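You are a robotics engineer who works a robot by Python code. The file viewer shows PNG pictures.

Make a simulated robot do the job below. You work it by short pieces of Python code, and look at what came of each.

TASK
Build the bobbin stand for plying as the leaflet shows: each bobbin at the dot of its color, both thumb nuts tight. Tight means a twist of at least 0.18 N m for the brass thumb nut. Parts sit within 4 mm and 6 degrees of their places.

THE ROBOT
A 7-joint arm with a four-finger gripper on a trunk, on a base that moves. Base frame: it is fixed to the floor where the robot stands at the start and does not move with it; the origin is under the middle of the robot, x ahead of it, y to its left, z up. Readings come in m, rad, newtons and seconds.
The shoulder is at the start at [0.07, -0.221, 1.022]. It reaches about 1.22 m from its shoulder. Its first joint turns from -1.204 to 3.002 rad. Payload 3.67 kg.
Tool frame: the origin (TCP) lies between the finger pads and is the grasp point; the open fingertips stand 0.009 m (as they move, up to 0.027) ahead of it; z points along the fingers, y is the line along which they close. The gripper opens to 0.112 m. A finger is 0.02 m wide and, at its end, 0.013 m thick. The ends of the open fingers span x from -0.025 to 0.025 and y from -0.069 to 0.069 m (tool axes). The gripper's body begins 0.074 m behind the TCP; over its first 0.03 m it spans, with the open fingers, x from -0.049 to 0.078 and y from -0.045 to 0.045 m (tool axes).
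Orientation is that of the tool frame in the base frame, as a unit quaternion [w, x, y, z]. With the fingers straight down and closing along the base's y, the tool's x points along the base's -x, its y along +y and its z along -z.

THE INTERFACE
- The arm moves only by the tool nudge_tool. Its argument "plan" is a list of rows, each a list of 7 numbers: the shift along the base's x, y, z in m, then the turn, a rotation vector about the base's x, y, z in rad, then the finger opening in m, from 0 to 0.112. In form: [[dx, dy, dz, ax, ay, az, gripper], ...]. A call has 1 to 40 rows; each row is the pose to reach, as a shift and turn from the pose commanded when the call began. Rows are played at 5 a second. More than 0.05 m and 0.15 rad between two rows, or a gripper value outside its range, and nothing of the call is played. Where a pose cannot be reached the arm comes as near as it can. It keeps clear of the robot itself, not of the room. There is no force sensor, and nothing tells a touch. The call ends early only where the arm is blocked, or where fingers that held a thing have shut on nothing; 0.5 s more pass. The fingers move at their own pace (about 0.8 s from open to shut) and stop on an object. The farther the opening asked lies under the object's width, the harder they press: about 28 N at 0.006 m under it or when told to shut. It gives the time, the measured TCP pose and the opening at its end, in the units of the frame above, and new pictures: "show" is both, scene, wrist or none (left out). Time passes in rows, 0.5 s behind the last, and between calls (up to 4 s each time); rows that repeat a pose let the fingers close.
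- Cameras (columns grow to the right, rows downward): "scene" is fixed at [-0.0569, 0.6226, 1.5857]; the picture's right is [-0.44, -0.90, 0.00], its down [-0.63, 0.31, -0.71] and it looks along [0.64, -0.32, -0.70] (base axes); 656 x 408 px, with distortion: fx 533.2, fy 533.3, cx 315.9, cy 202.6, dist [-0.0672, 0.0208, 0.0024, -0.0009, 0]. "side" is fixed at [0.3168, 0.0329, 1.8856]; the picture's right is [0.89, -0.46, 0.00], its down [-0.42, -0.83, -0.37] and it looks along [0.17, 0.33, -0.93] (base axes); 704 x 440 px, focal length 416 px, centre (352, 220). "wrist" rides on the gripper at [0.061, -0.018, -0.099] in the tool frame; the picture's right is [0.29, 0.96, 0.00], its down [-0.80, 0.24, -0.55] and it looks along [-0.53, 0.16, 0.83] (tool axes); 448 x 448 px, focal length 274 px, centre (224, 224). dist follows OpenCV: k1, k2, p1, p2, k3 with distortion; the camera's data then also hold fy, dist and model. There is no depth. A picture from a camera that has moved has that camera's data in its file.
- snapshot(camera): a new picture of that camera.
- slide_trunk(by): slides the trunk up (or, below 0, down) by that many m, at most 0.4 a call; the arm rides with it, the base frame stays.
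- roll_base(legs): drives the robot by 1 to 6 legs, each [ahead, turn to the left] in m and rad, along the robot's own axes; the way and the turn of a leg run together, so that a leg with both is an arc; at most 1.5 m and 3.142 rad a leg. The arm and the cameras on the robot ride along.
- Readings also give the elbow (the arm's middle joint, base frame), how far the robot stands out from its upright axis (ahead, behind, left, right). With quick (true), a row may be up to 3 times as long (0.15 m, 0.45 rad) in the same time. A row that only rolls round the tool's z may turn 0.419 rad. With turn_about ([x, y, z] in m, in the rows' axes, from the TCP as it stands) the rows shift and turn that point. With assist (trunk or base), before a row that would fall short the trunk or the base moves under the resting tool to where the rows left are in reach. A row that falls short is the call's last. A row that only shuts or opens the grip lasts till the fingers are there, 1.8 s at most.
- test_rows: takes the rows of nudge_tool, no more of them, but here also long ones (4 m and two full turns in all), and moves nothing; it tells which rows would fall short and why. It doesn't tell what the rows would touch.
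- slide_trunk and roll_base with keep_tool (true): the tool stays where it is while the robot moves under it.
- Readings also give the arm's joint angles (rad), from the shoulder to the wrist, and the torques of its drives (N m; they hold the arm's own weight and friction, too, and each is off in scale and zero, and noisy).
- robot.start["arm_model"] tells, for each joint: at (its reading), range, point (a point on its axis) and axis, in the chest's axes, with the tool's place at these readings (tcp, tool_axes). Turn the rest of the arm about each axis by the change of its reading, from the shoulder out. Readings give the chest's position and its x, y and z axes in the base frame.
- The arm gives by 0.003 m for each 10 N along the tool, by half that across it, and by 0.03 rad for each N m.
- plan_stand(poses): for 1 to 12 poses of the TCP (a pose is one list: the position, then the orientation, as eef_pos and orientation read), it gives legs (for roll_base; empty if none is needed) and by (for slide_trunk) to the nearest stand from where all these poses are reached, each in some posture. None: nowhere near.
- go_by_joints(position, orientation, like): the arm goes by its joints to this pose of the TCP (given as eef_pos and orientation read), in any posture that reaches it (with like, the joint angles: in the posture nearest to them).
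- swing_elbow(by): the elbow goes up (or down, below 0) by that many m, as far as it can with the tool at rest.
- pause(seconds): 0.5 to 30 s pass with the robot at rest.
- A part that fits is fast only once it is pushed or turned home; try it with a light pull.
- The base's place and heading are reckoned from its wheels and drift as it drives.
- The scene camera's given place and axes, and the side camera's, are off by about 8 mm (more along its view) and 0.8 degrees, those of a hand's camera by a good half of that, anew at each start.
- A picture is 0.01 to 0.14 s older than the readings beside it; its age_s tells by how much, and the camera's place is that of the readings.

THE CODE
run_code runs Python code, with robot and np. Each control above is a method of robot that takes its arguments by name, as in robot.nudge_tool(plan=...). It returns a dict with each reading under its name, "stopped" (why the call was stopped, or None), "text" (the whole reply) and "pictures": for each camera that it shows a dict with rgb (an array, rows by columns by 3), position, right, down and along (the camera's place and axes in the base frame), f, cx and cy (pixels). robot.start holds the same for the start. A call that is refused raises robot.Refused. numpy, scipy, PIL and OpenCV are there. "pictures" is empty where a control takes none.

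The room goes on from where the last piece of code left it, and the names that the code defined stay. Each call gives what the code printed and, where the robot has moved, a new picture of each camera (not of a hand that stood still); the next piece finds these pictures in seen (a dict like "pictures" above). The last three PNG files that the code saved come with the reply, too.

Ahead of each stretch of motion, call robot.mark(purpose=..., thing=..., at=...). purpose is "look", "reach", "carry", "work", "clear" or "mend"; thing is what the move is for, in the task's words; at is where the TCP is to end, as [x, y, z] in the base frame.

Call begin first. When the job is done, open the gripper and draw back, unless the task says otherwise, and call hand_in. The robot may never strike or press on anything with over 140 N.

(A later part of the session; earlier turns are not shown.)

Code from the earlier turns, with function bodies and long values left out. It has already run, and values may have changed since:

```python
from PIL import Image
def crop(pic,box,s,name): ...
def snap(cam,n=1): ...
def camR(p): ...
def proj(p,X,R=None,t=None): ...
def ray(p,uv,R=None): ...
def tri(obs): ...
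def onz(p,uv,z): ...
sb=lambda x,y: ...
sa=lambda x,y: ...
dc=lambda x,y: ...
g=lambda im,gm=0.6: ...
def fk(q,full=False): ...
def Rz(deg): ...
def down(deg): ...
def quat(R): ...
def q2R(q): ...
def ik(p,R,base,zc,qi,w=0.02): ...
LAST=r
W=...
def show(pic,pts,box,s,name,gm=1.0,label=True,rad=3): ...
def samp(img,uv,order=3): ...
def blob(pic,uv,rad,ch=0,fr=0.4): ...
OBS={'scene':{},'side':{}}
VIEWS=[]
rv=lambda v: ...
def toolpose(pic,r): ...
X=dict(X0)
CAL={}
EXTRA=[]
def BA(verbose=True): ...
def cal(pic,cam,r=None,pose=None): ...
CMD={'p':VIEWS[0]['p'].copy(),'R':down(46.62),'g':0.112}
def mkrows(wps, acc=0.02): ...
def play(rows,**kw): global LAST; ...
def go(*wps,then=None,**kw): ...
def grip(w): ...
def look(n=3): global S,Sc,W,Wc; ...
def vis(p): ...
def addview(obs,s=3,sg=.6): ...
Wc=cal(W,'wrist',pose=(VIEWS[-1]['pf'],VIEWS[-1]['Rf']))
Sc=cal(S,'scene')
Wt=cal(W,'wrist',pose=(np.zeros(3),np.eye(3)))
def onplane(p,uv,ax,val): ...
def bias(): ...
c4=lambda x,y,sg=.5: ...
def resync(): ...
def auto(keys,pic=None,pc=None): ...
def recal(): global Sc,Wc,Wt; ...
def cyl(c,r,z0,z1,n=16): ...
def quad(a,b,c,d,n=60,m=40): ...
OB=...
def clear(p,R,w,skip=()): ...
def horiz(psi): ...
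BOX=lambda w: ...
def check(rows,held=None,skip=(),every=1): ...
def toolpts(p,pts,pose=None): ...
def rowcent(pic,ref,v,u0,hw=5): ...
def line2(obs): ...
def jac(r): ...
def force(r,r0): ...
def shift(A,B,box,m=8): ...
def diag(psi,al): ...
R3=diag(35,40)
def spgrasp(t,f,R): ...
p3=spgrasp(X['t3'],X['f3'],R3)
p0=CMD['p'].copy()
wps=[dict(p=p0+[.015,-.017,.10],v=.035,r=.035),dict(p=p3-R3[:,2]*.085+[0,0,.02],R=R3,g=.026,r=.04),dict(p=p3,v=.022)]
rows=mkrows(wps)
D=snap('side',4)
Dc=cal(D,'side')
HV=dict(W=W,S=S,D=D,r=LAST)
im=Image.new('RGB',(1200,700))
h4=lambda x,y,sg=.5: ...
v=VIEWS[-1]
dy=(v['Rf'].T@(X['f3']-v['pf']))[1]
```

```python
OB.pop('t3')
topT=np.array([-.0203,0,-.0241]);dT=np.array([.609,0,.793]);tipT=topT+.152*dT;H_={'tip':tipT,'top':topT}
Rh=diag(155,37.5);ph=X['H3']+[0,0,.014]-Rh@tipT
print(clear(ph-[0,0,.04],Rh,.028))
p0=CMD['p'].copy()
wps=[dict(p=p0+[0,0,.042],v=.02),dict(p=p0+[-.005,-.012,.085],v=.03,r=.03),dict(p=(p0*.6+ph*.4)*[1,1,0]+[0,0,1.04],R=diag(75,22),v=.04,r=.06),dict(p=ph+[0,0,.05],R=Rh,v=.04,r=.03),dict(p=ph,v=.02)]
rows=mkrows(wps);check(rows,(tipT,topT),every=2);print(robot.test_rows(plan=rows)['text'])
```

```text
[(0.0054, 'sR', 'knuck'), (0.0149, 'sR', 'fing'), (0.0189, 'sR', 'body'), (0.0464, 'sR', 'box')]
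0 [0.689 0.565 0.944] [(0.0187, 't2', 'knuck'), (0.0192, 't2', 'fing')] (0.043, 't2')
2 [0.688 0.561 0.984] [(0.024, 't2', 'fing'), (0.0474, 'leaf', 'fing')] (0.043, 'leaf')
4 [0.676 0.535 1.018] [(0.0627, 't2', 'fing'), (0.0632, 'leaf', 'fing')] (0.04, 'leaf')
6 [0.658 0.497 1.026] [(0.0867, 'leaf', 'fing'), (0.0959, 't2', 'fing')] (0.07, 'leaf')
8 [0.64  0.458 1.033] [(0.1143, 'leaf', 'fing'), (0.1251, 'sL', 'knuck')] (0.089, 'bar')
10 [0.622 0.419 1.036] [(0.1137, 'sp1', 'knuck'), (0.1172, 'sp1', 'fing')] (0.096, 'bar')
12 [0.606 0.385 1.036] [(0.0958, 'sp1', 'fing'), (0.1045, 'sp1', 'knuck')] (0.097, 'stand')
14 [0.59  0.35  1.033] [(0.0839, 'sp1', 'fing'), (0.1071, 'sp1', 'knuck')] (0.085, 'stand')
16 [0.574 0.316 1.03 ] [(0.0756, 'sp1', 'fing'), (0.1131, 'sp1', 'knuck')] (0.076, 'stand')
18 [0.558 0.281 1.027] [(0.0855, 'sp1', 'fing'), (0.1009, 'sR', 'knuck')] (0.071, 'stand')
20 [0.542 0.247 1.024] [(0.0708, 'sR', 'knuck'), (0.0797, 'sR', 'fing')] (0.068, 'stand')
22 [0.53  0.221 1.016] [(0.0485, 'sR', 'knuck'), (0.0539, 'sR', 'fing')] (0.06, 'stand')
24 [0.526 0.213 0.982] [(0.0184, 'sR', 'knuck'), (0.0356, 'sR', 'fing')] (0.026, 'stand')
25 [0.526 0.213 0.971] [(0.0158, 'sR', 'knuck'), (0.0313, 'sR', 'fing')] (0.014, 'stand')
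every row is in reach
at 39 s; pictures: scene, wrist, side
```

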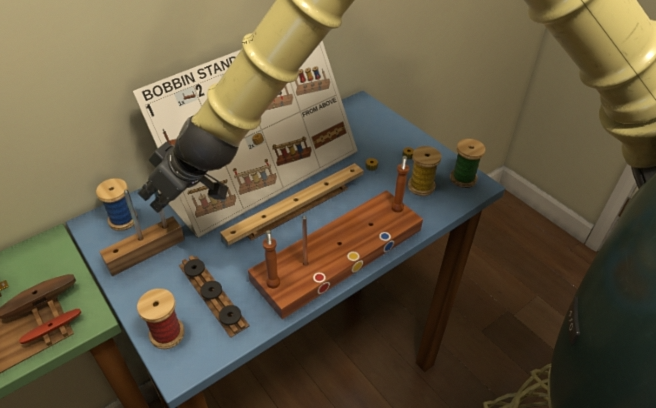

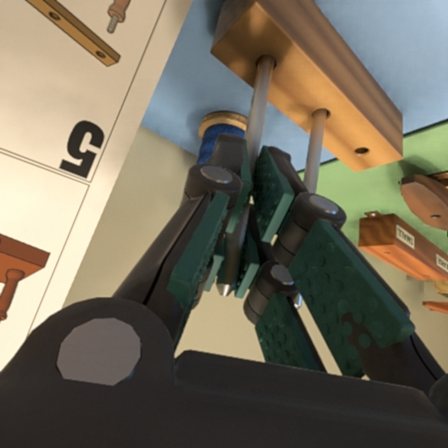

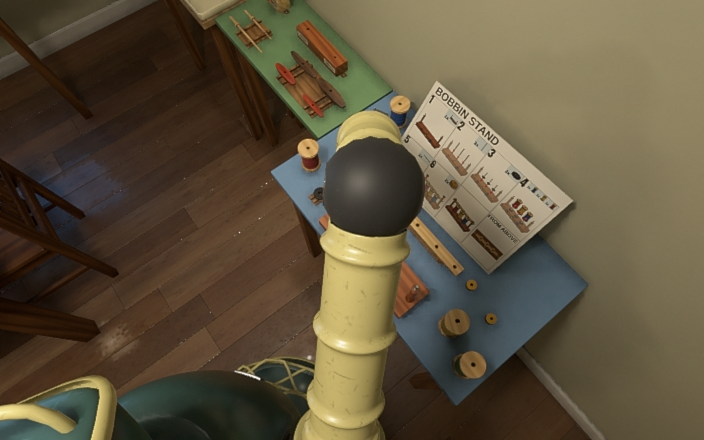

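```python
Rh=diag(166,37.5);ph=X['H3']+[0,0,.012]-Rh@tipT
print(clear(ph-[0,0,.037],Rh,.026))
wps=[dict(p=p0+[0,0,.042],v=.02),dict(p=p0+[-.005,-.012,.085],v=.03,r=.03),dict(p=(p0*.6+ph*.4)*[1,1,0]+[0,0,1.04],R=diag(78,22),v=.04,r=.06),dict(p=ph+[0,0,.05],R=Rh,v=.043,r=.03),dict(p=ph,v=.02)]
rows=mkrows(wps);t=robot.test_rows(plan=rows)['text'];print(t);assert t.startswith('every row is in reach')
robot.mark(purpose="carry",thing="second spindle",at=list(map(float,ph)))
play(rows)
def around(p,c,hw,hh): 
    u=proj(p,c);return (int(u[0]-hw),int(u[1]-hh),int(u[0]+hw),int(u[1]+hh))
def fixed(c,H={},hw=35,hh=45,s=9,name='b.png',pose=None):
    global D,Dc,BS,BD
    D=snap('side',3);Dc=cal(D,'side');BS=around(Sc,c,hw,hh);BD=around(Dc,c,hw,hh);print('boxes',BS,BD,'scale',s,'offset',2*hw*s)
    im=Image.new('RGB',(4*hw*s,2*hh*s));im.paste(show(Sc,{**vis(Sc),**toolpts(Sc,H,pose)},BS,s,None,.8),(0,0));im.paste(show(Dc,{**vis(Dc),**toolpts(Dc,H,pose)},BD,s,None,.8),(2*hw*s,0));im.save(name)
look();show(Wc,{**vis(Wc),**toolpts(Wc,H_)},(0,0,448,448),3,'a.png',.8);fixed(X['H3']+[0,0,.08],H_)
```

```text
[(0.0134, 'sR', 'knuck'), (0.0214, 'sR', 'fing'), (0.0284, 'sR', 'body'), (0.0551, 'sR', 'box')]
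every row is in reach
26 rows t 44.3 pos [0.5234, 0.2141, 0.9688] err mm [-3.   0.7 -0. ] mrad [-3.7 -3.5 -2.4] w 0.0079 
   q [2.248, 1.194, 0.883, 2.178, -0.757, -1.21, -1.368] tau [26.21, -17.14, 14.77, -1.37, 0.84, 0.21, 0.43] chest 1.1031
boxes (338, 149, 408, 239) (359, 223, 429, 313) scale 9 offset 630
at 44 s; pictures: scene, wrist, side, a.png, b.png
```

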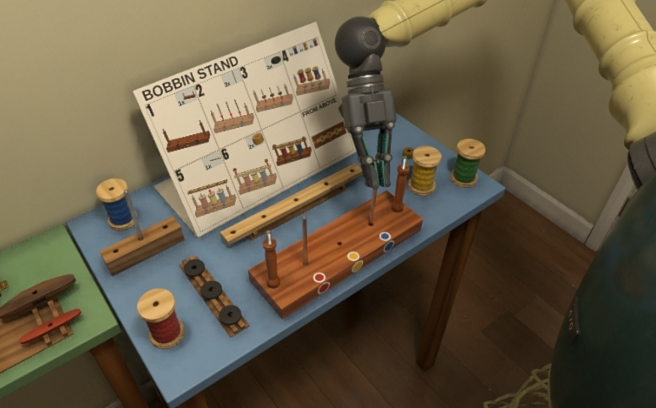

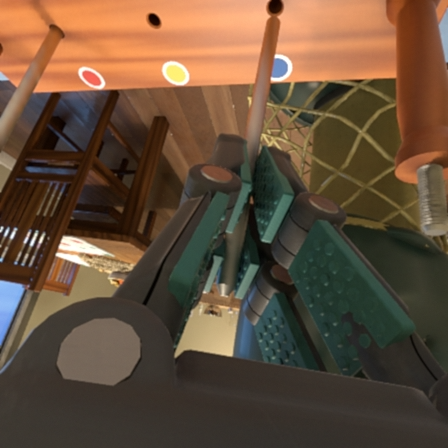

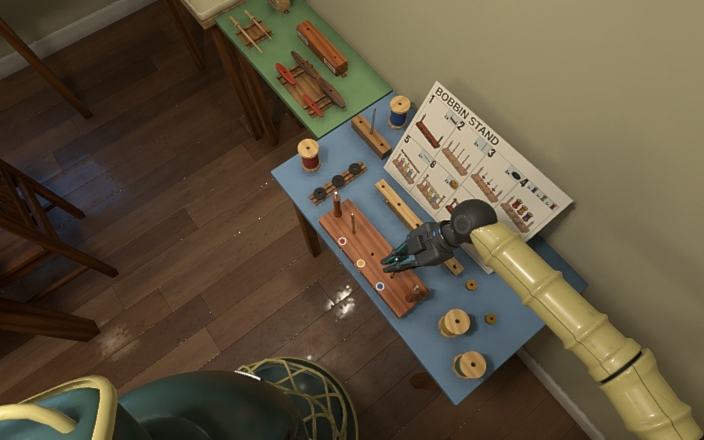

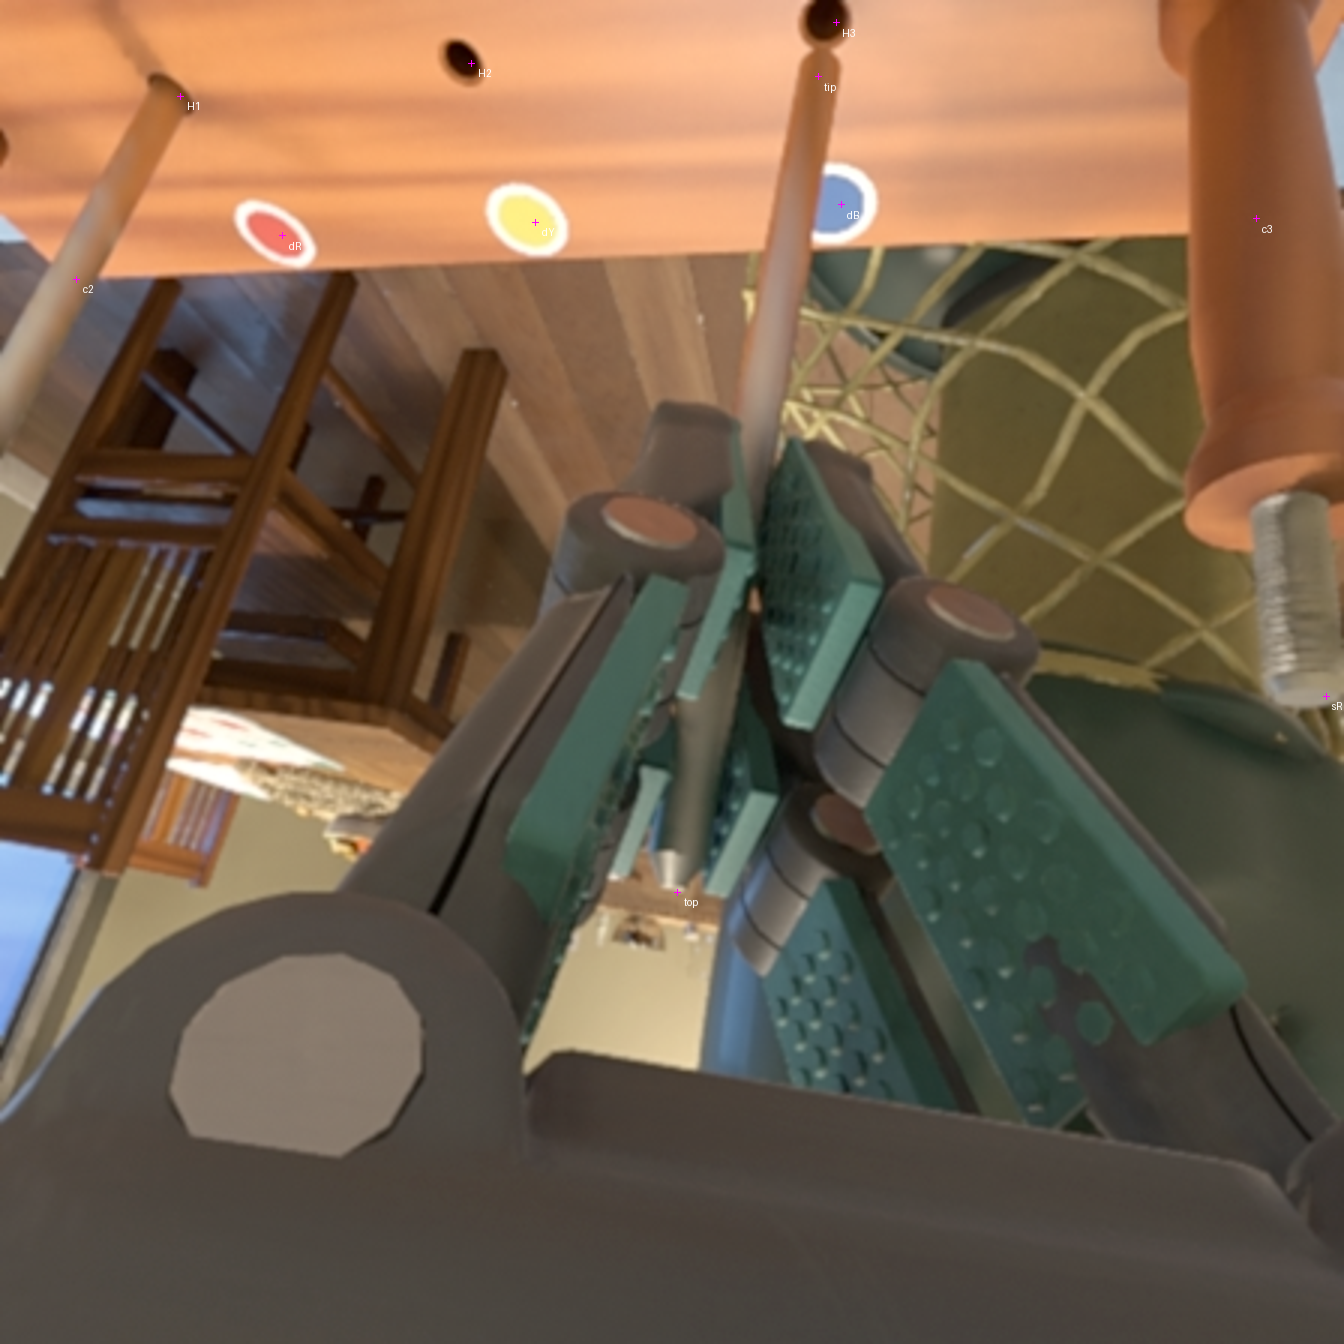

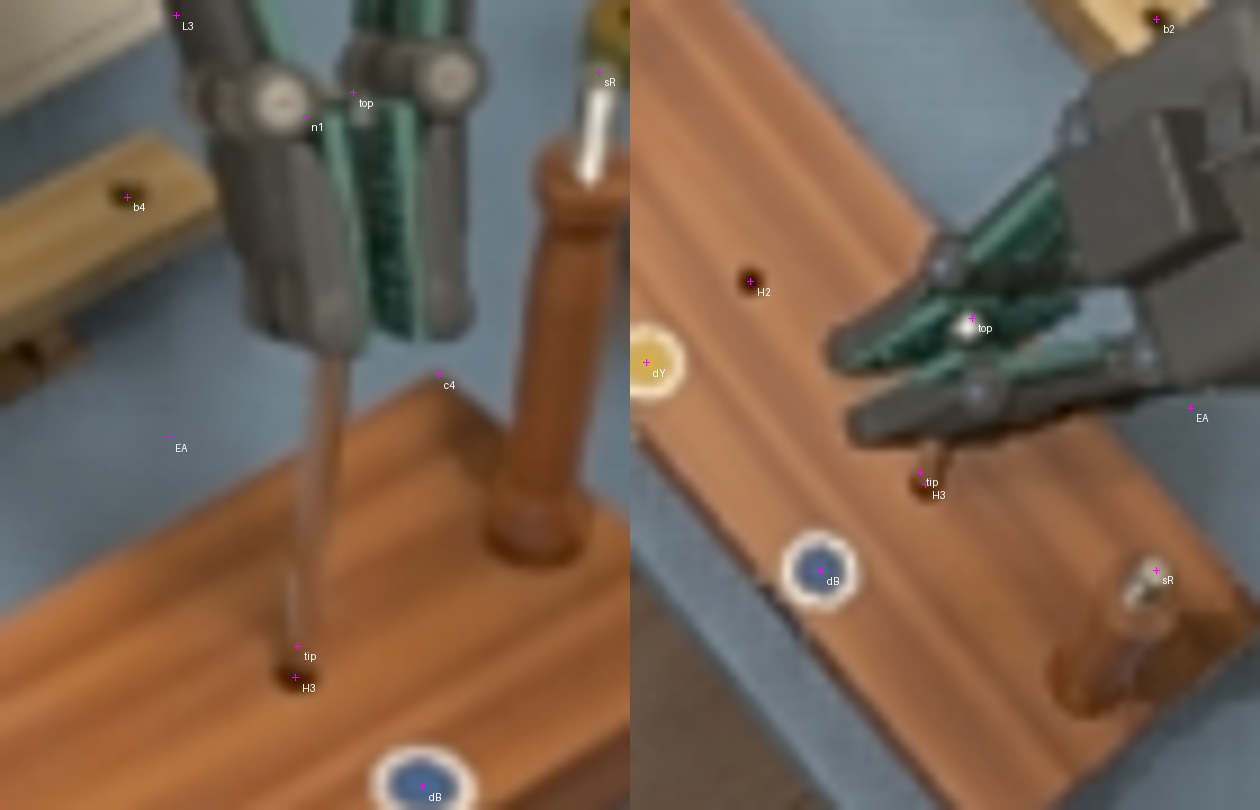

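```python
addview({'H3':(826,19,.4),'H2':(462,62,.3),'H1':(170,94,.6),'dR':(275,234,.3),'dY':(527,220,.3),'dB':(834,203,.6),'sR':(1305,693,1.)})
BA();recal();Dc=cal(D,'side');v=VIEWS[-1];print(np.round(CAL['info'][len(VIEWS)-1][3]*1e3,1),LAST['elbow'])
fs=lambda x,y,s=9:(BS[0]+x/s,BS[1]+y/s)
fd=lambda x,y,s=9:(BD[0]+x/s-(BS[2]-BS[0]),BD[1]+y/s)
tp=onplane(Wt,np.array((674,887))/3,1,0);ti=onplane(Wt,np.array((821,63))/3,1,0);print(tp,ti)
top,r=tri([(Wc,np.array((674,887))/3),(Sc,fs(360,103)),(Dc,fd(967,324))]);print(top,r,v['Rf'].T@(top-v['pf']))
tip,r=tri([(Wc,np.array((821,63))/3),(Sc,fs(304,635)),(Dc,fd(932,465))]);print(tip,r,v['Rf'].T@(tip-v['pf']))
print(X['H3'],top-X['H3'],tip-X['H3'],bias())
```

```text
cost 45.32391622063395 n 231
scene [ 0.0054 -0.0056 -0.0037  0.0036 -0.0017 -0.004 ] side [-0.0024 -0.0041 -0.004   0.0027  0.0003 -0.006 ]
he [-0.005  -0.006   0.0045  0.0029 -0.0004 -0.0013] +- [0.0004 0.0003 0.0004 0.0015 0.0016 0.0012] pads [-0.0001  0.0002  0.0007 -0.    ]
rms {'scene': 0.25, 'side': 0.25, 'he': 0.42, 0: 0.27, 1: 0.55, 2: 0.3, 3: 0.26, 4: 0.13, 5: 0.28, 6: 0.3, 7: 0.26, 8: 0.29}
[ 0.1 -0.8 -0.1 -1.   0.3  0.3] [0.6792, -0.2934, 1.2207]
[-0.0216  0.     -0.0221] [0.074  0.     0.0965]
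[0.5206 0.2157 0.9996] [array([-0.8606, -0.805 ]), array([ 0.1003, -0.2254]), array([-0.0394,  0.0914])] [-0.0215 -0.0004 -0.0218]
[0.5255 0.2147 0.8497] [array([-1.1766,  0.3715]), array([-0.698 , -0.3335]), array([-0.0252,  0.7298])] [ 0.0734 -0.0008  0.0943]
[0.5249 0.2145 0.836 ] [-0.0043  0.0012  0.1636] [0.0006 0.0002 0.0137] [-0.0022  0.001   0.0004]
at 44 s; pictures: none, as the robot has not moved
```

```python
def upright(top,tip):
    d=(top-tip)/np.linalg.norm(top-tip);return rv(np.cross(d,[0,0,1.]))
dR=upright(top,tip);b=bias()
pn=np.r_[X['H3'][:2],tip[2]]+dR@(v['pf']-tip)-b
REF=LAST
robot.mark(purpose="work",thing="second spindle into the right hole",at=list(map(float,pn-[0,0,.038])))
go(dict(p=pn-[0,0,.005],R=dR@CMD['R'],v=.008),dict(p=pn-[0,0,.02],v=.006),dict(p=pn-[0,0,.0395],v=.008));force(LAST,REF)
topT=np.array([-.0216,0,-.022]);tipT=topT+.152*np.array([np.sin(np.radians(39.1)),0,np.cos(np.radians(39.1))]);H_={'tip':tipT,'top':topT}
look();fixed(X['H3']+[0,0,.07],H_,s=7)
```

```text
7 rows t 45.9 pos [0.5275, 0.2135, 0.9307] err mm [-2.2  1.1  1.4] mrad [-0.2  0.5 -4.3] w 0.0079 
   q [2.187, 1.199, 0.852, 2.164, -0.764, -1.162, -1.433] tau [24.97, -14.5, 13.07, -0.61, 0.25, -0.09, 0.44] chest 1.1028
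   F on tool [-0.6  1.4  3.5] dtau [-1.24  2.64 -1.7   0.76 -0.59 -0.3   0.01]
boxes (338, 153, 408, 243) (359, 224, 429, 314) scale 7 offset 490
at 46 s; pictures: scene, wrist, side, b.png
```

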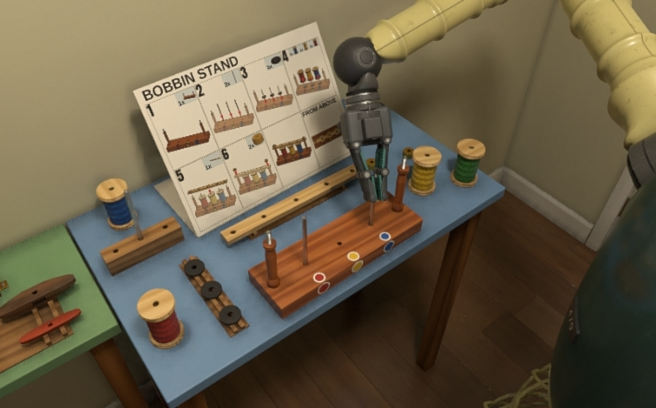

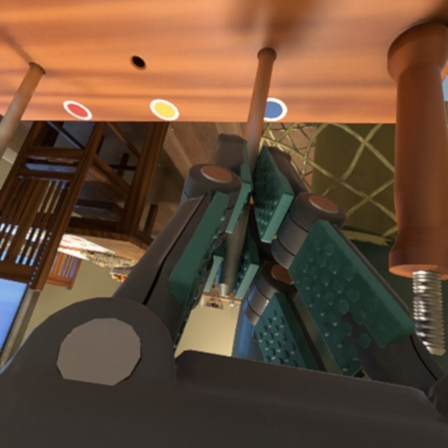

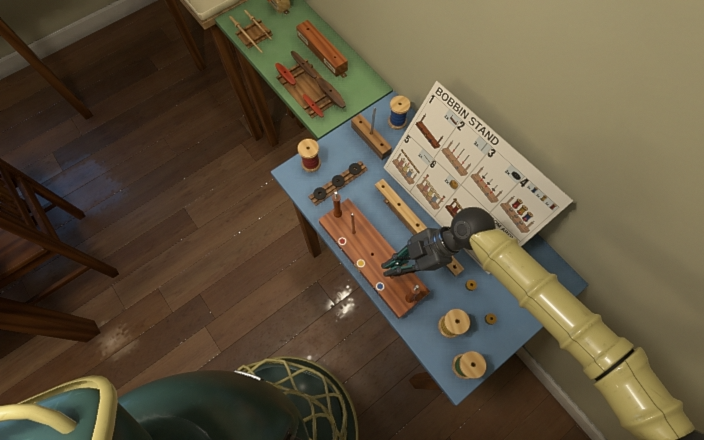

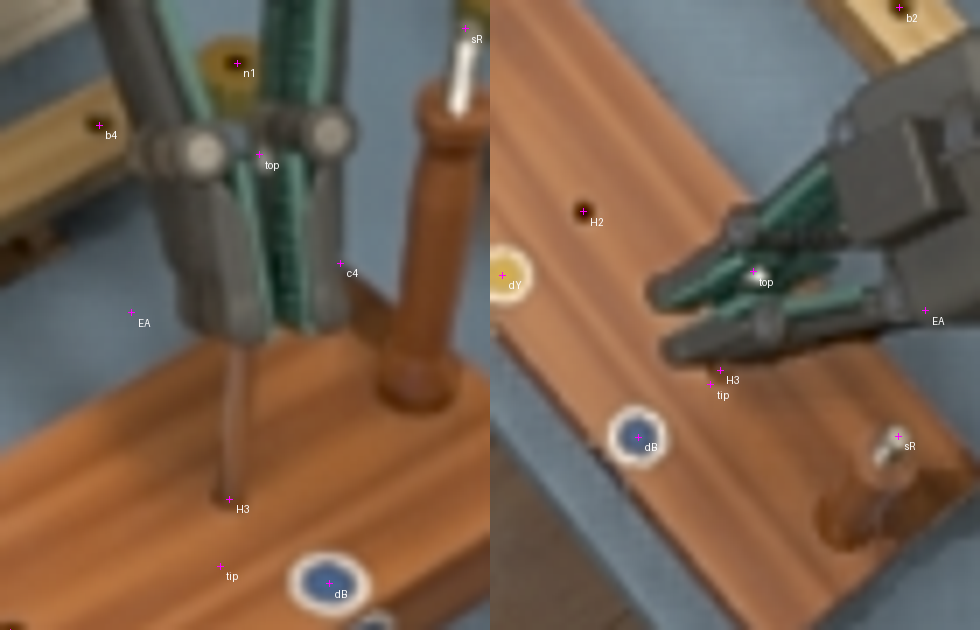

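```python
p0=CMD['p'].copy();WA=W
robot.mark(purpose="work",thing="second spindle: press home, light pull",at=list(map(float,p0)))
go(dict(p=p0-[0,0,.006],v=.004));force(LAST,REF);look();print(shift(WA,W,(216,278,234,300)),shift(WA,W,(148,95,182,122)))
go(dict(p=p0+[0,0,.005],v=.006));force(LAST,REF);look();print(shift(WA,W,(216,278,234,300)),shift(WA,W,(148,95,182,122)))
```

```text
2 rows t 46.4 pos [0.5271, 0.2138, 0.9306] err mm [-2.6  1.4  7.3] mrad [ 1.4 -1.6 -5. ] w 0.0079 
   q [2.187, 1.196, 0.85, 2.162, -0.766, -1.161, -1.433] tau [16.26, -15.64, 5.47, -0.64, -1.8, -0.11, 0.29] chest 1.1028
   F on tool [ 0.4 -0.3 21.7] dtau [-9.95  1.5  -9.3   0.73 -2.64 -0.32 -0.14]
(array([-0.1667,  0.1667]), 0.979) (array([0.1667, 0.5   ]), 0.992)
2 rows t 47.3 pos [0.5292, 0.2137, 0.9322] err mm [-0.5  1.3 -2.1] mrad [ 0.5 -4.1 -6.7] w 0.0079 
   q [2.178, 1.201, 0.871, 2.166, -0.77, -1.171, -1.422] tau [26.71, -16.22, 14.72, 0.05, 1.01, 0.01, 0.38] chest 1.1025
   F on tool [ 1.3  0.9 -0.2] dtau [ 0.5   0.92 -0.05  1.42  0.17 -0.2  -0.05]
(array([0.    , 0.1667]), 0.985) (array([ 0.5, -1.5]), 0.988)
at 47 s; pictures: scene, wrist, side
```

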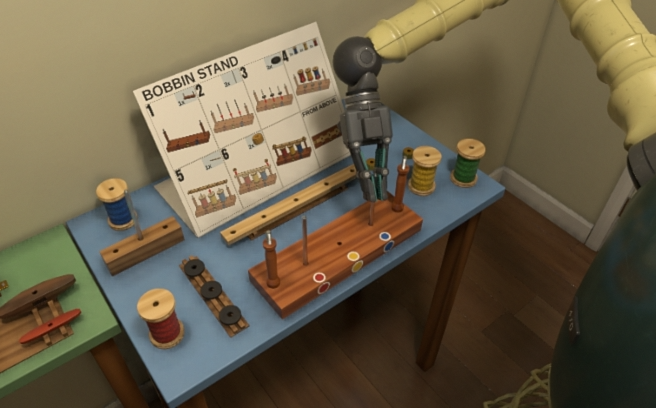

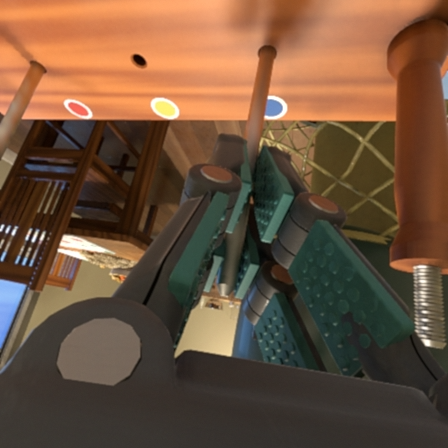

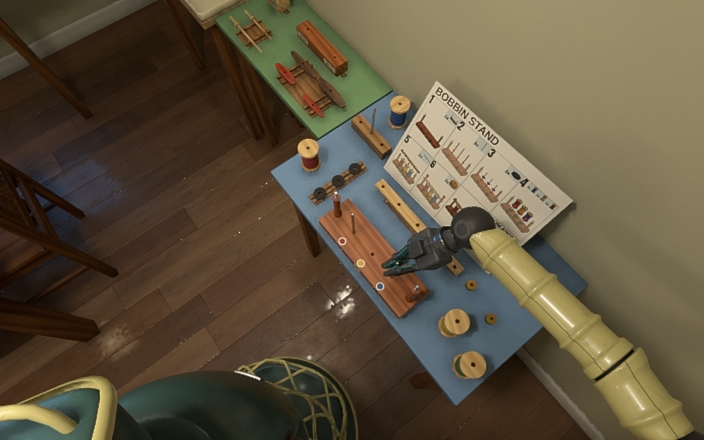

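```python
robot.mark(purpose="clear",thing="second spindle",at=list(map(float,CMD['p']+[0.02,0,.09])))
go(dict(p=CMD['p']+[-.001,0,-.0035],v=.004),then=.026)
look();HV2=dict(W=W,r=LAST);show(Wc,vis(Wc),(0,0,448,448),3,'a.png',.8)
OB['sp3']=cyl(X['H3'],.004,.84,.964)
for psi in(60,70,80,90):
    R=diag(psi,38);print(psi,clear(spgrasp(X['t2'],X['f2'],R),R,.026,['t2']))
for psi in(130,140,150,160):
    R=diag(psi,39);print(psi,clear(X['H2']-[0,0,.026]-R@tipT,R,.026))
```

```text
2 rows t 47.9 pos [0.5272, 0.2134, 0.9305] err mm [-1.5  1.  -0.3] mrad [ 0.8 -1.5 -6.9] w 0.026 
   q [2.175, 1.199, 0.867, 2.166, -0.773, -1.166, -1.424] tau [26.16, -16.07, 15.2, 0.25, 0.85, 0.15, 0.5] chest 1.1027
60 [(0.0519, 'B', 'fing'), (0.0546, 'leaf', 'knuck'), (0.0639, 'leaf', 'fing'), (0.0662, 'leaf', 'body')]
70 [(0.0502, 'leaf', 'knuck'), (0.0531, 'B', 'fing'), (0.0535, 'leaf', 'body'), (0.0576, 'leaf', 'cam')]
80 [(0.0394, 'leaf', 'body'), (0.0415, 'leaf', 'cam'), (0.0451, 'leaf', 'knuck'), (0.0543, 'B', 'fing')]
90 [(0.0222, 'leaf', 'cam'), (0.0253, 'leaf', 'body'), (0.0392, 'leaf', 'knuck'), (0.0548, 'B', 'fing')]
130 [(0.0, 'sp3', 'knuck'), (0.0048, 'sp3', 'body'), (0.0312, 'sp3', 'fing'), (0.0316, 'sp3', 'cam')]
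140 [(0.0096, 'sp3', 'body'), (0.0096, 'sp3', 'knuck'), (0.03, 'sp3', 'fing'), (0.0307, 'sp1', 'fing')]
150 [(0.0183, 'sp3', 'body'), (0.0195, 'sp3', 'knuck'), (0.0316, 'sp3', 'fing'), (0.0323, 'sp1', 'fing')]
160 [(0.0275, 'sp3', 'knuck'), (0.0284, 'sp3', 'body'), (0.036, 'sp3', 'fing'), (0.0365, 'sp1', 'fing')]
at 48 s; pictures: scene, wrist, side, a.png
```

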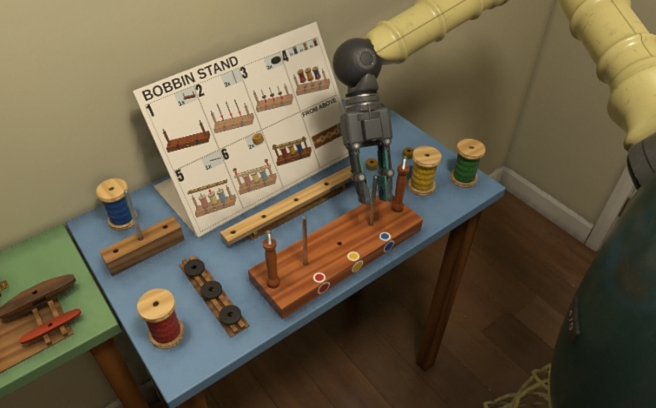

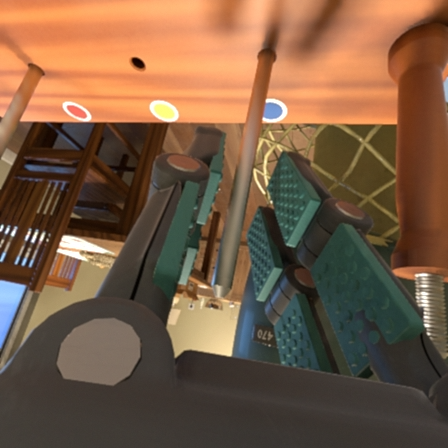

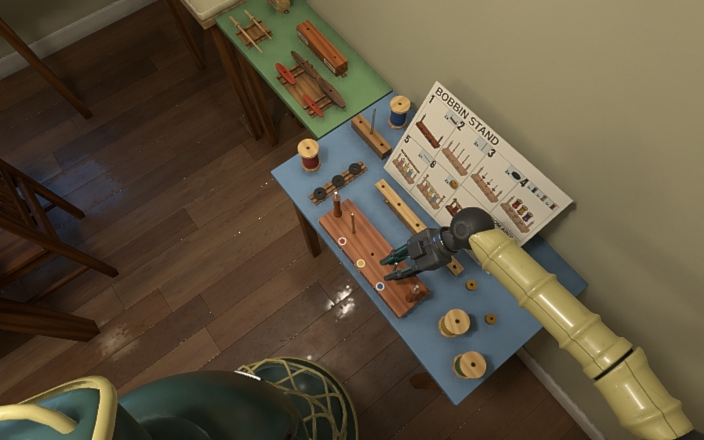

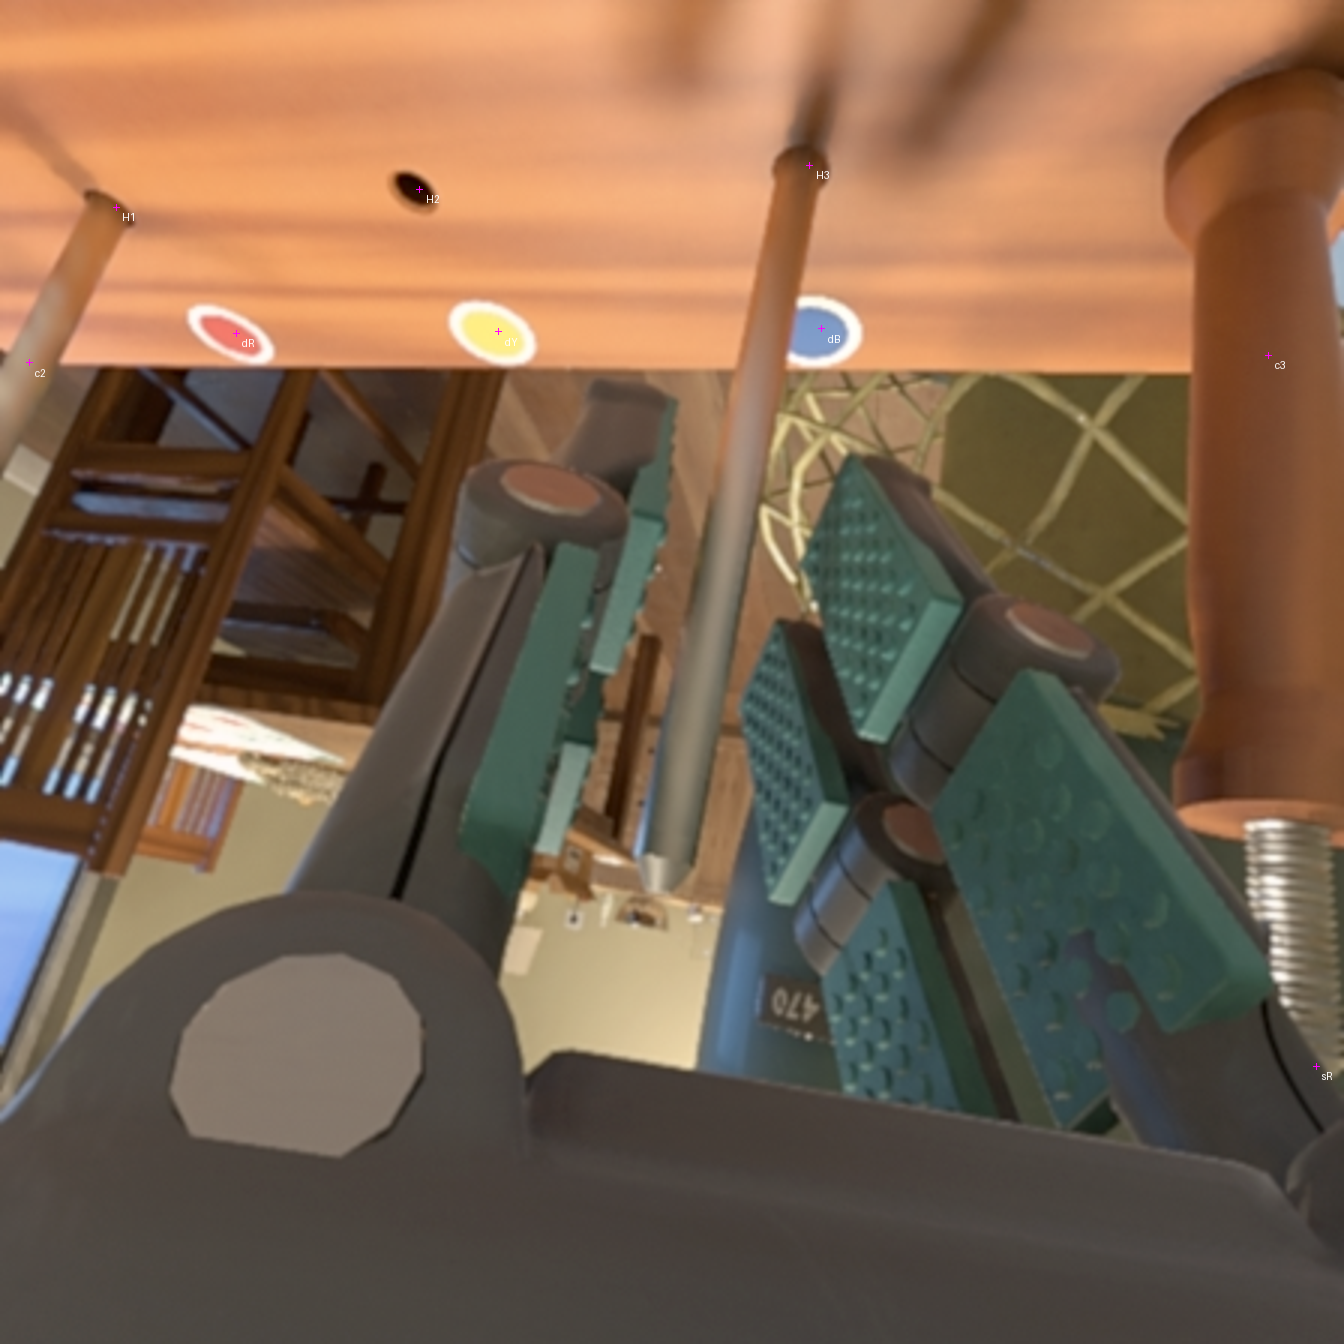

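```python
R2=diag(72,37);p2=spgrasp(X['t2']+[0,0,.002],X['f2'],R2);p0=CMD['p'].copy()
wps=[dict(p=p0-CMD['R'][:,2]*.07+[0,0,.05],v=.035,r=.035),dict(p=p2-R2[:,2]*.085+[0,0,.02],R=R2,g=.028,r=.04),dict(p=p2,v=.022)]
rows=mkrows(wps);check(rows,skip=['t2'],every=3);t=robot.test_rows(plan=rows)['text'];print(t);assert t.startswith('every row is in reach')
robot.mark(purpose="reach",thing="third spindle",at=list(map(float,p2)))
play(rows);print(LAST['elbow'])
look();show(Wc,vis(Wc),(0,0,448,448),3,'c.png',.8)
```

```text
0 [0.534 0.211 0.943] [(0.0, 'sp3', 'fing'), (0.0019, 'sp3', 'knuck')] 
3 [0.572 0.212 1.028] [(0.0488, 'sp3', 'fing'), (0.0492, 'sR', 'fing')] 
6 [0.595 0.29  1.031] [(0.0785, 'sp3', 'fing'), (0.0971, 'sp3', 'knuck')] 
9 [0.617 0.377 1.028] [(0.0965, 'sp1', 'fing'), (0.1116, 'sL', 'fing')] 
12 [0.64  0.463 1.024] [(0.1045, 'leaf', 'fing'), (0.1142, 'leaf', 'knuck')] 
15 [0.662 0.547 1.018] [(0.0721, 'leaf', 'fing'), (0.0902, 'leaf', 'knuck')] 
18 [0.674 0.589 0.978] [(0.0598, 'leaf', 'knuck'), (0.062, 'leaf', 'fing')] 
21 [0.682 0.614 0.932] [(0.0494, 'leaf', 'knuck'), (0.0522, 'leaf', 'body')] 
every row is in reach
22 rows t 52.8 pos [0.6816, 0.6147, 0.933] err mm [-0.7  0.3  0.5] mrad [-2.9  1.7  1.5] w 0.029 
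   q [2.313, 0.176, 0.368, 1.656, -0.897, -0.164, 0.414] tau [45.74, -0.72, 6.79, -10.0, -0.13, 1.0, 0.43] chest 1.1024
[0.5447, 0.1367, 1.4229]
at 53 s; pictures: scene, wrist, side, c.png
```

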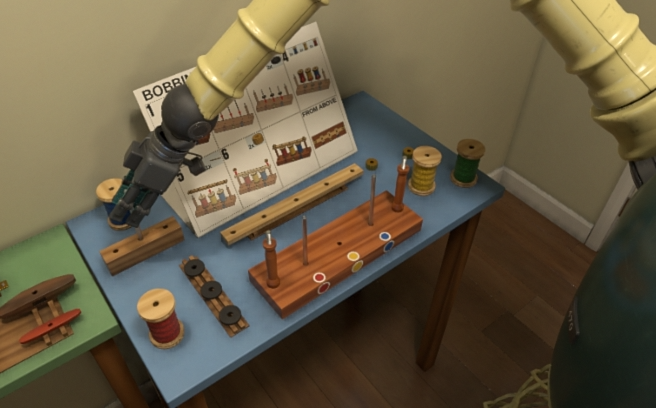

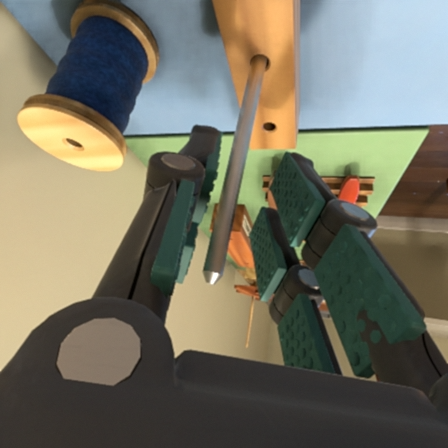

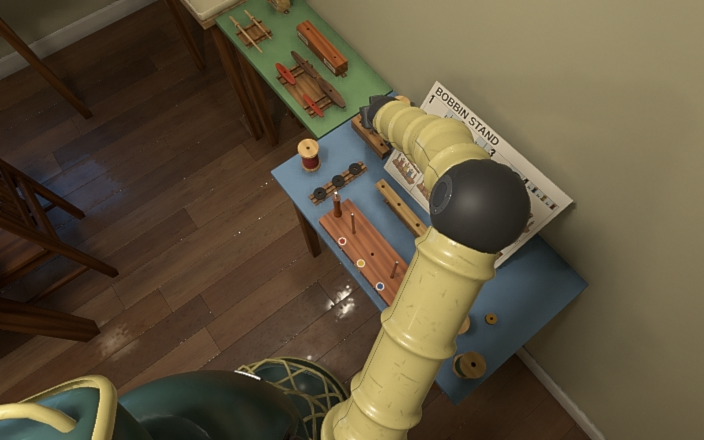

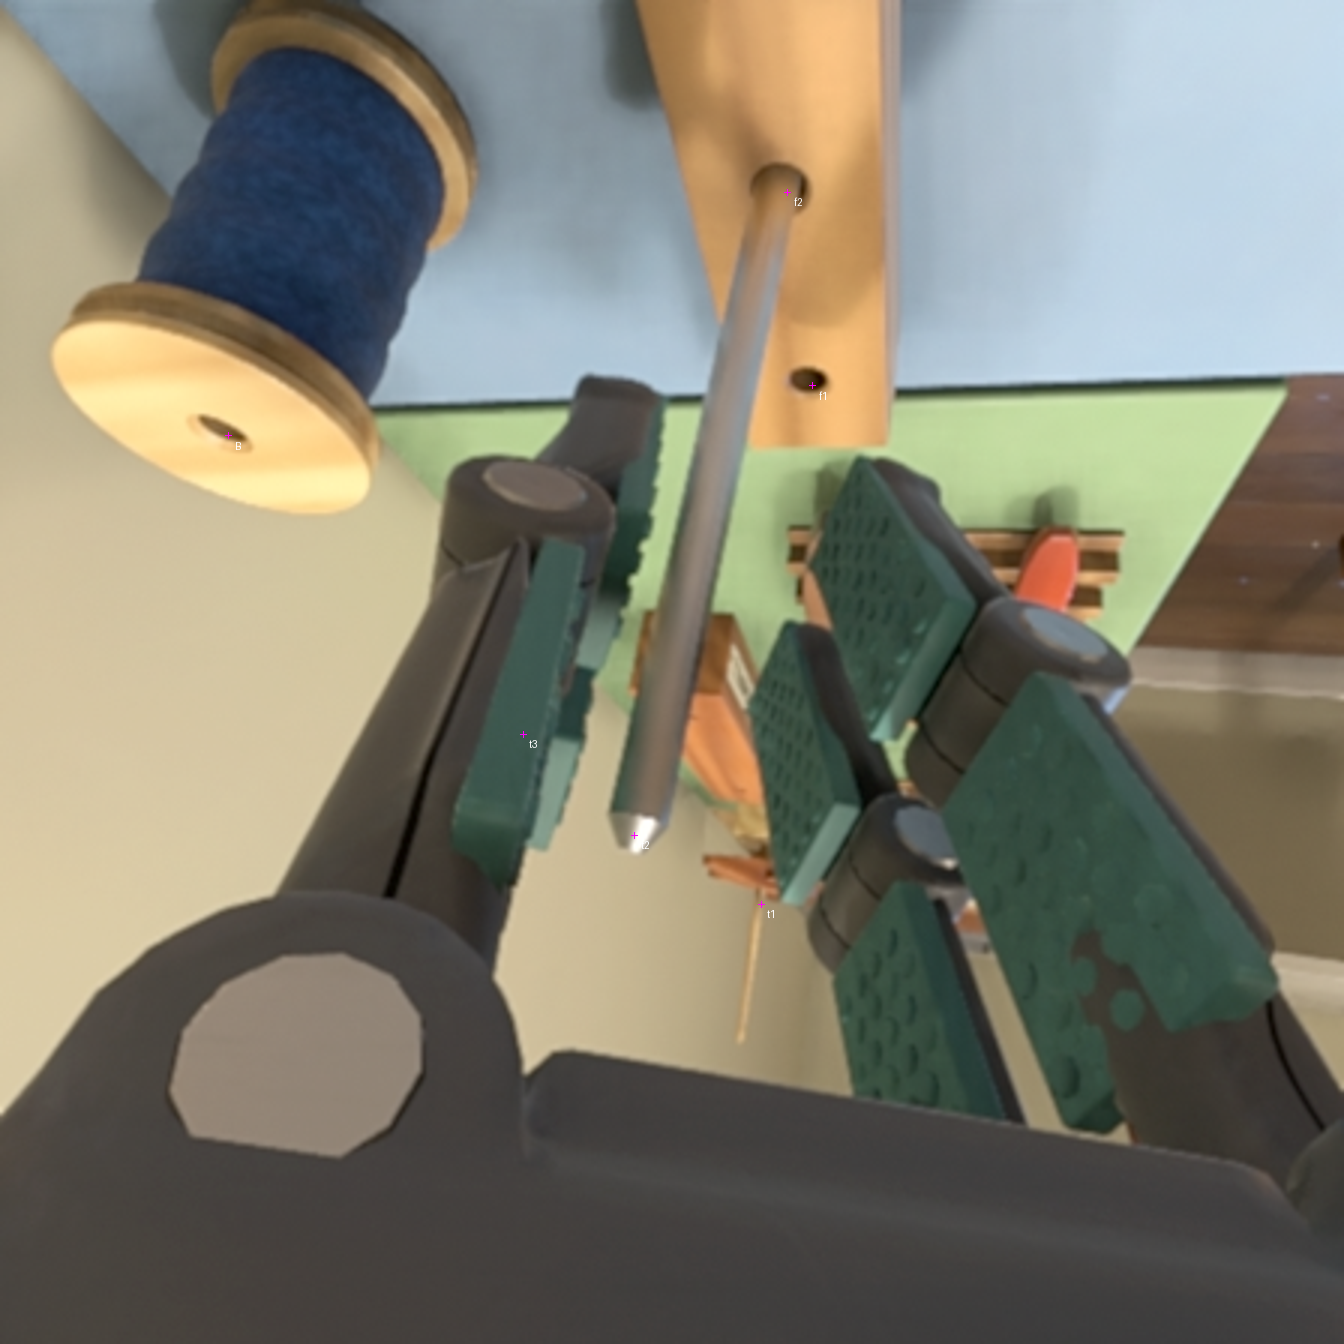

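```python
addview({'f2':(780,187),'f1':(808,380,.4),'B':(221,432,.4),'t2':(635,850,.8)});BA(False);recal();v=VIEWS[-1]
a=v['Rf'].T@(X['t2']-v['pf']);c=v['Rf'].T@(X['f2']-v['pf']);print(a,c)
assert abs(c[1])<.002
grip(0.0);assert LAST['width']>.005
OB.pop('t2');a[1]=c[1]=0;topT=a;dT=(c-a)/np.linalg.norm(c-a);tipT=topT+.152*dT;H_={'tip':tipT,'top':topT};al=np.degrees(np.arctan2(dT[0],dT[2]));print(al)
Rh=diag(155,al);ph=X['H2']+[0.0015,-.001,.012]-Rh@tipT;p0=CMD['p'].copy()
wps=[dict(p=p0+[0,0,.042],v=.02),dict(p=p0+[-.005,-.012,.085],v=.03,r=.03),dict(p=[.61,.36,1.03],R=diag(130,al),v=.04,r=.06),dict(p=ph+[.005,0,.045],R=Rh,v=.04,r=.03),dict(p=ph,v=.02)]
rows=mkrows(wps);check(rows,(tipT,topT),every=3);t=robot.test_rows(plan=rows)['text'];print(t);assert t.startswith('every row is in reach')
robot.mark(purpose="carry",thing="third spindle",at=list(map(float,ph)))
play(rows)
look();show(Wc,{**vis(Wc),**toolpts(Wc,H_)},(0,0,448,448),3,'a.png',.8);fixed(X['H2']+[0,0,.08],H_)
```

```text
[-0.0179 -0.0067 -0.0208] [ 0.0534 -0.0023  0.0764]
Traceback (most recent call last):
  File "code39", line 4, in <module>
    assert abs(c[1])<.002
           ^^^^^^^^^^^^^^
AssertionError
at 53 s; pictures: none, as the robot has not moved
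```

```python
go(dict(p=CMD['p']+R2[:,1]*c[1]),then=0.0);assert LAST['width']>.005
OB.pop('t2');a[1]=c[1]=0;topT=a;dT=(c-a)/np.linalg.norm(c-a);tipT=topT+.152*dT;H_={'tip':tipT,'top':topT};al=np.degrees(np.arctan2(dT[0],dT[2]));print(al)
Rh=diag(155,al);ph=X['H2']+[0.0015,-.001,.012]-Rh@tipT;p0=CMD['p'].copy()
wps=[dict(p=p0+[0,0,.042],v=.02),dict(p=p0+[-.005,-.012,.085],v=.03,r=.03),dict(p=[.61,.36,1.03],R=diag(130,al),v=.04,r=.06),dict(p=ph+[.005,0,.045],R=Rh,v=.04,r=.03),dict(p=ph,v=.02)]
rows=mkrows(wps);check(rows,(tipT,topT),every=3);t=robot.test_rows(plan=rows)['text'];print(t);assert t.startswith('every row is in reach')
robot.mark(purpose="carry",thing="third spindle",at=list(map(float,ph)))
play(rows)
look();show(Wc,{**vis(Wc),**toolpts(Wc,H_)},(0,0,448,448),3,'a.png',.8);fixed(X['H2']+[0,0,.08],H_)
```

```text
2 rows t 53.4 pos [0.6824, 0.6142, 0.9324] err mm [-2.1  0.5 -0.1] mrad [-2.6  3.5 -3.8] w 0.0081 
   q [2.314, 0.173, 0.361, 1.655, -0.894, -0.162, 0.421] tau [46.6, 0.46, 5.55, -10.25, -0.17, 0.84, 0.38] chest 1.1024
36.262357475935815
0 [0.684 0.614 0.946] [(0.0524, 'leaf', 'knuck'), (0.0573, 'leaf', 'body')] (0.078, 'B')
3 [0.678 0.595 1.013] [(0.0746, 'leaf', 'knuck'), (0.0827, 'leaf', 'fing')] (0.081, 'leaf')
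6 [0.655 0.517 1.022] [(0.0889, 'leaf', 'fing'), (0.0942, 'leaf', 'knuck')] (0.06, 'leaf')
9 [0.631 0.432 1.026] [(0.1099, 'leaf', 'cam'), (0.1232, 'leaf', 'knuck')] (0.076, 'bar')
12 [0.594 0.354 1.027] [(0.08, 'sp1', 'fing'), (0.1094, 'sL', 'fing')] (0.078, 'stand')
15 [0.527 0.297 1.016] [(0.0564, 'sp1', 'fing'), (0.0582, 'sp3', 'knuck')] (0.055, 'stand')
18 [0.513 0.289 0.972] [(0.0251, 'sp3', 'knuck'), (0.0428, 'sp3', 'fing')] (0.012, 'stand')
every row is in reach
19 rows t 57.8 pos [0.5096, 0.2903, 0.971] err mm [-3.4  1.3 -1.5] mrad [-1.  -3.4 -4.8] w 0.0081 
   q [2.196, 1.065, 0.932, 2.154, -0.787, -1.019, -1.145] tau [29.86, -14.34, 14.81, -1.13, 0.79, 0.44, 0.29] chest 1.1047
boxes (305, 168, 375, 258) (338, 199, 408, 289) scale 9 offset 630
at 58 s; pictures: scene, wrist, side, a.png, b.png
```

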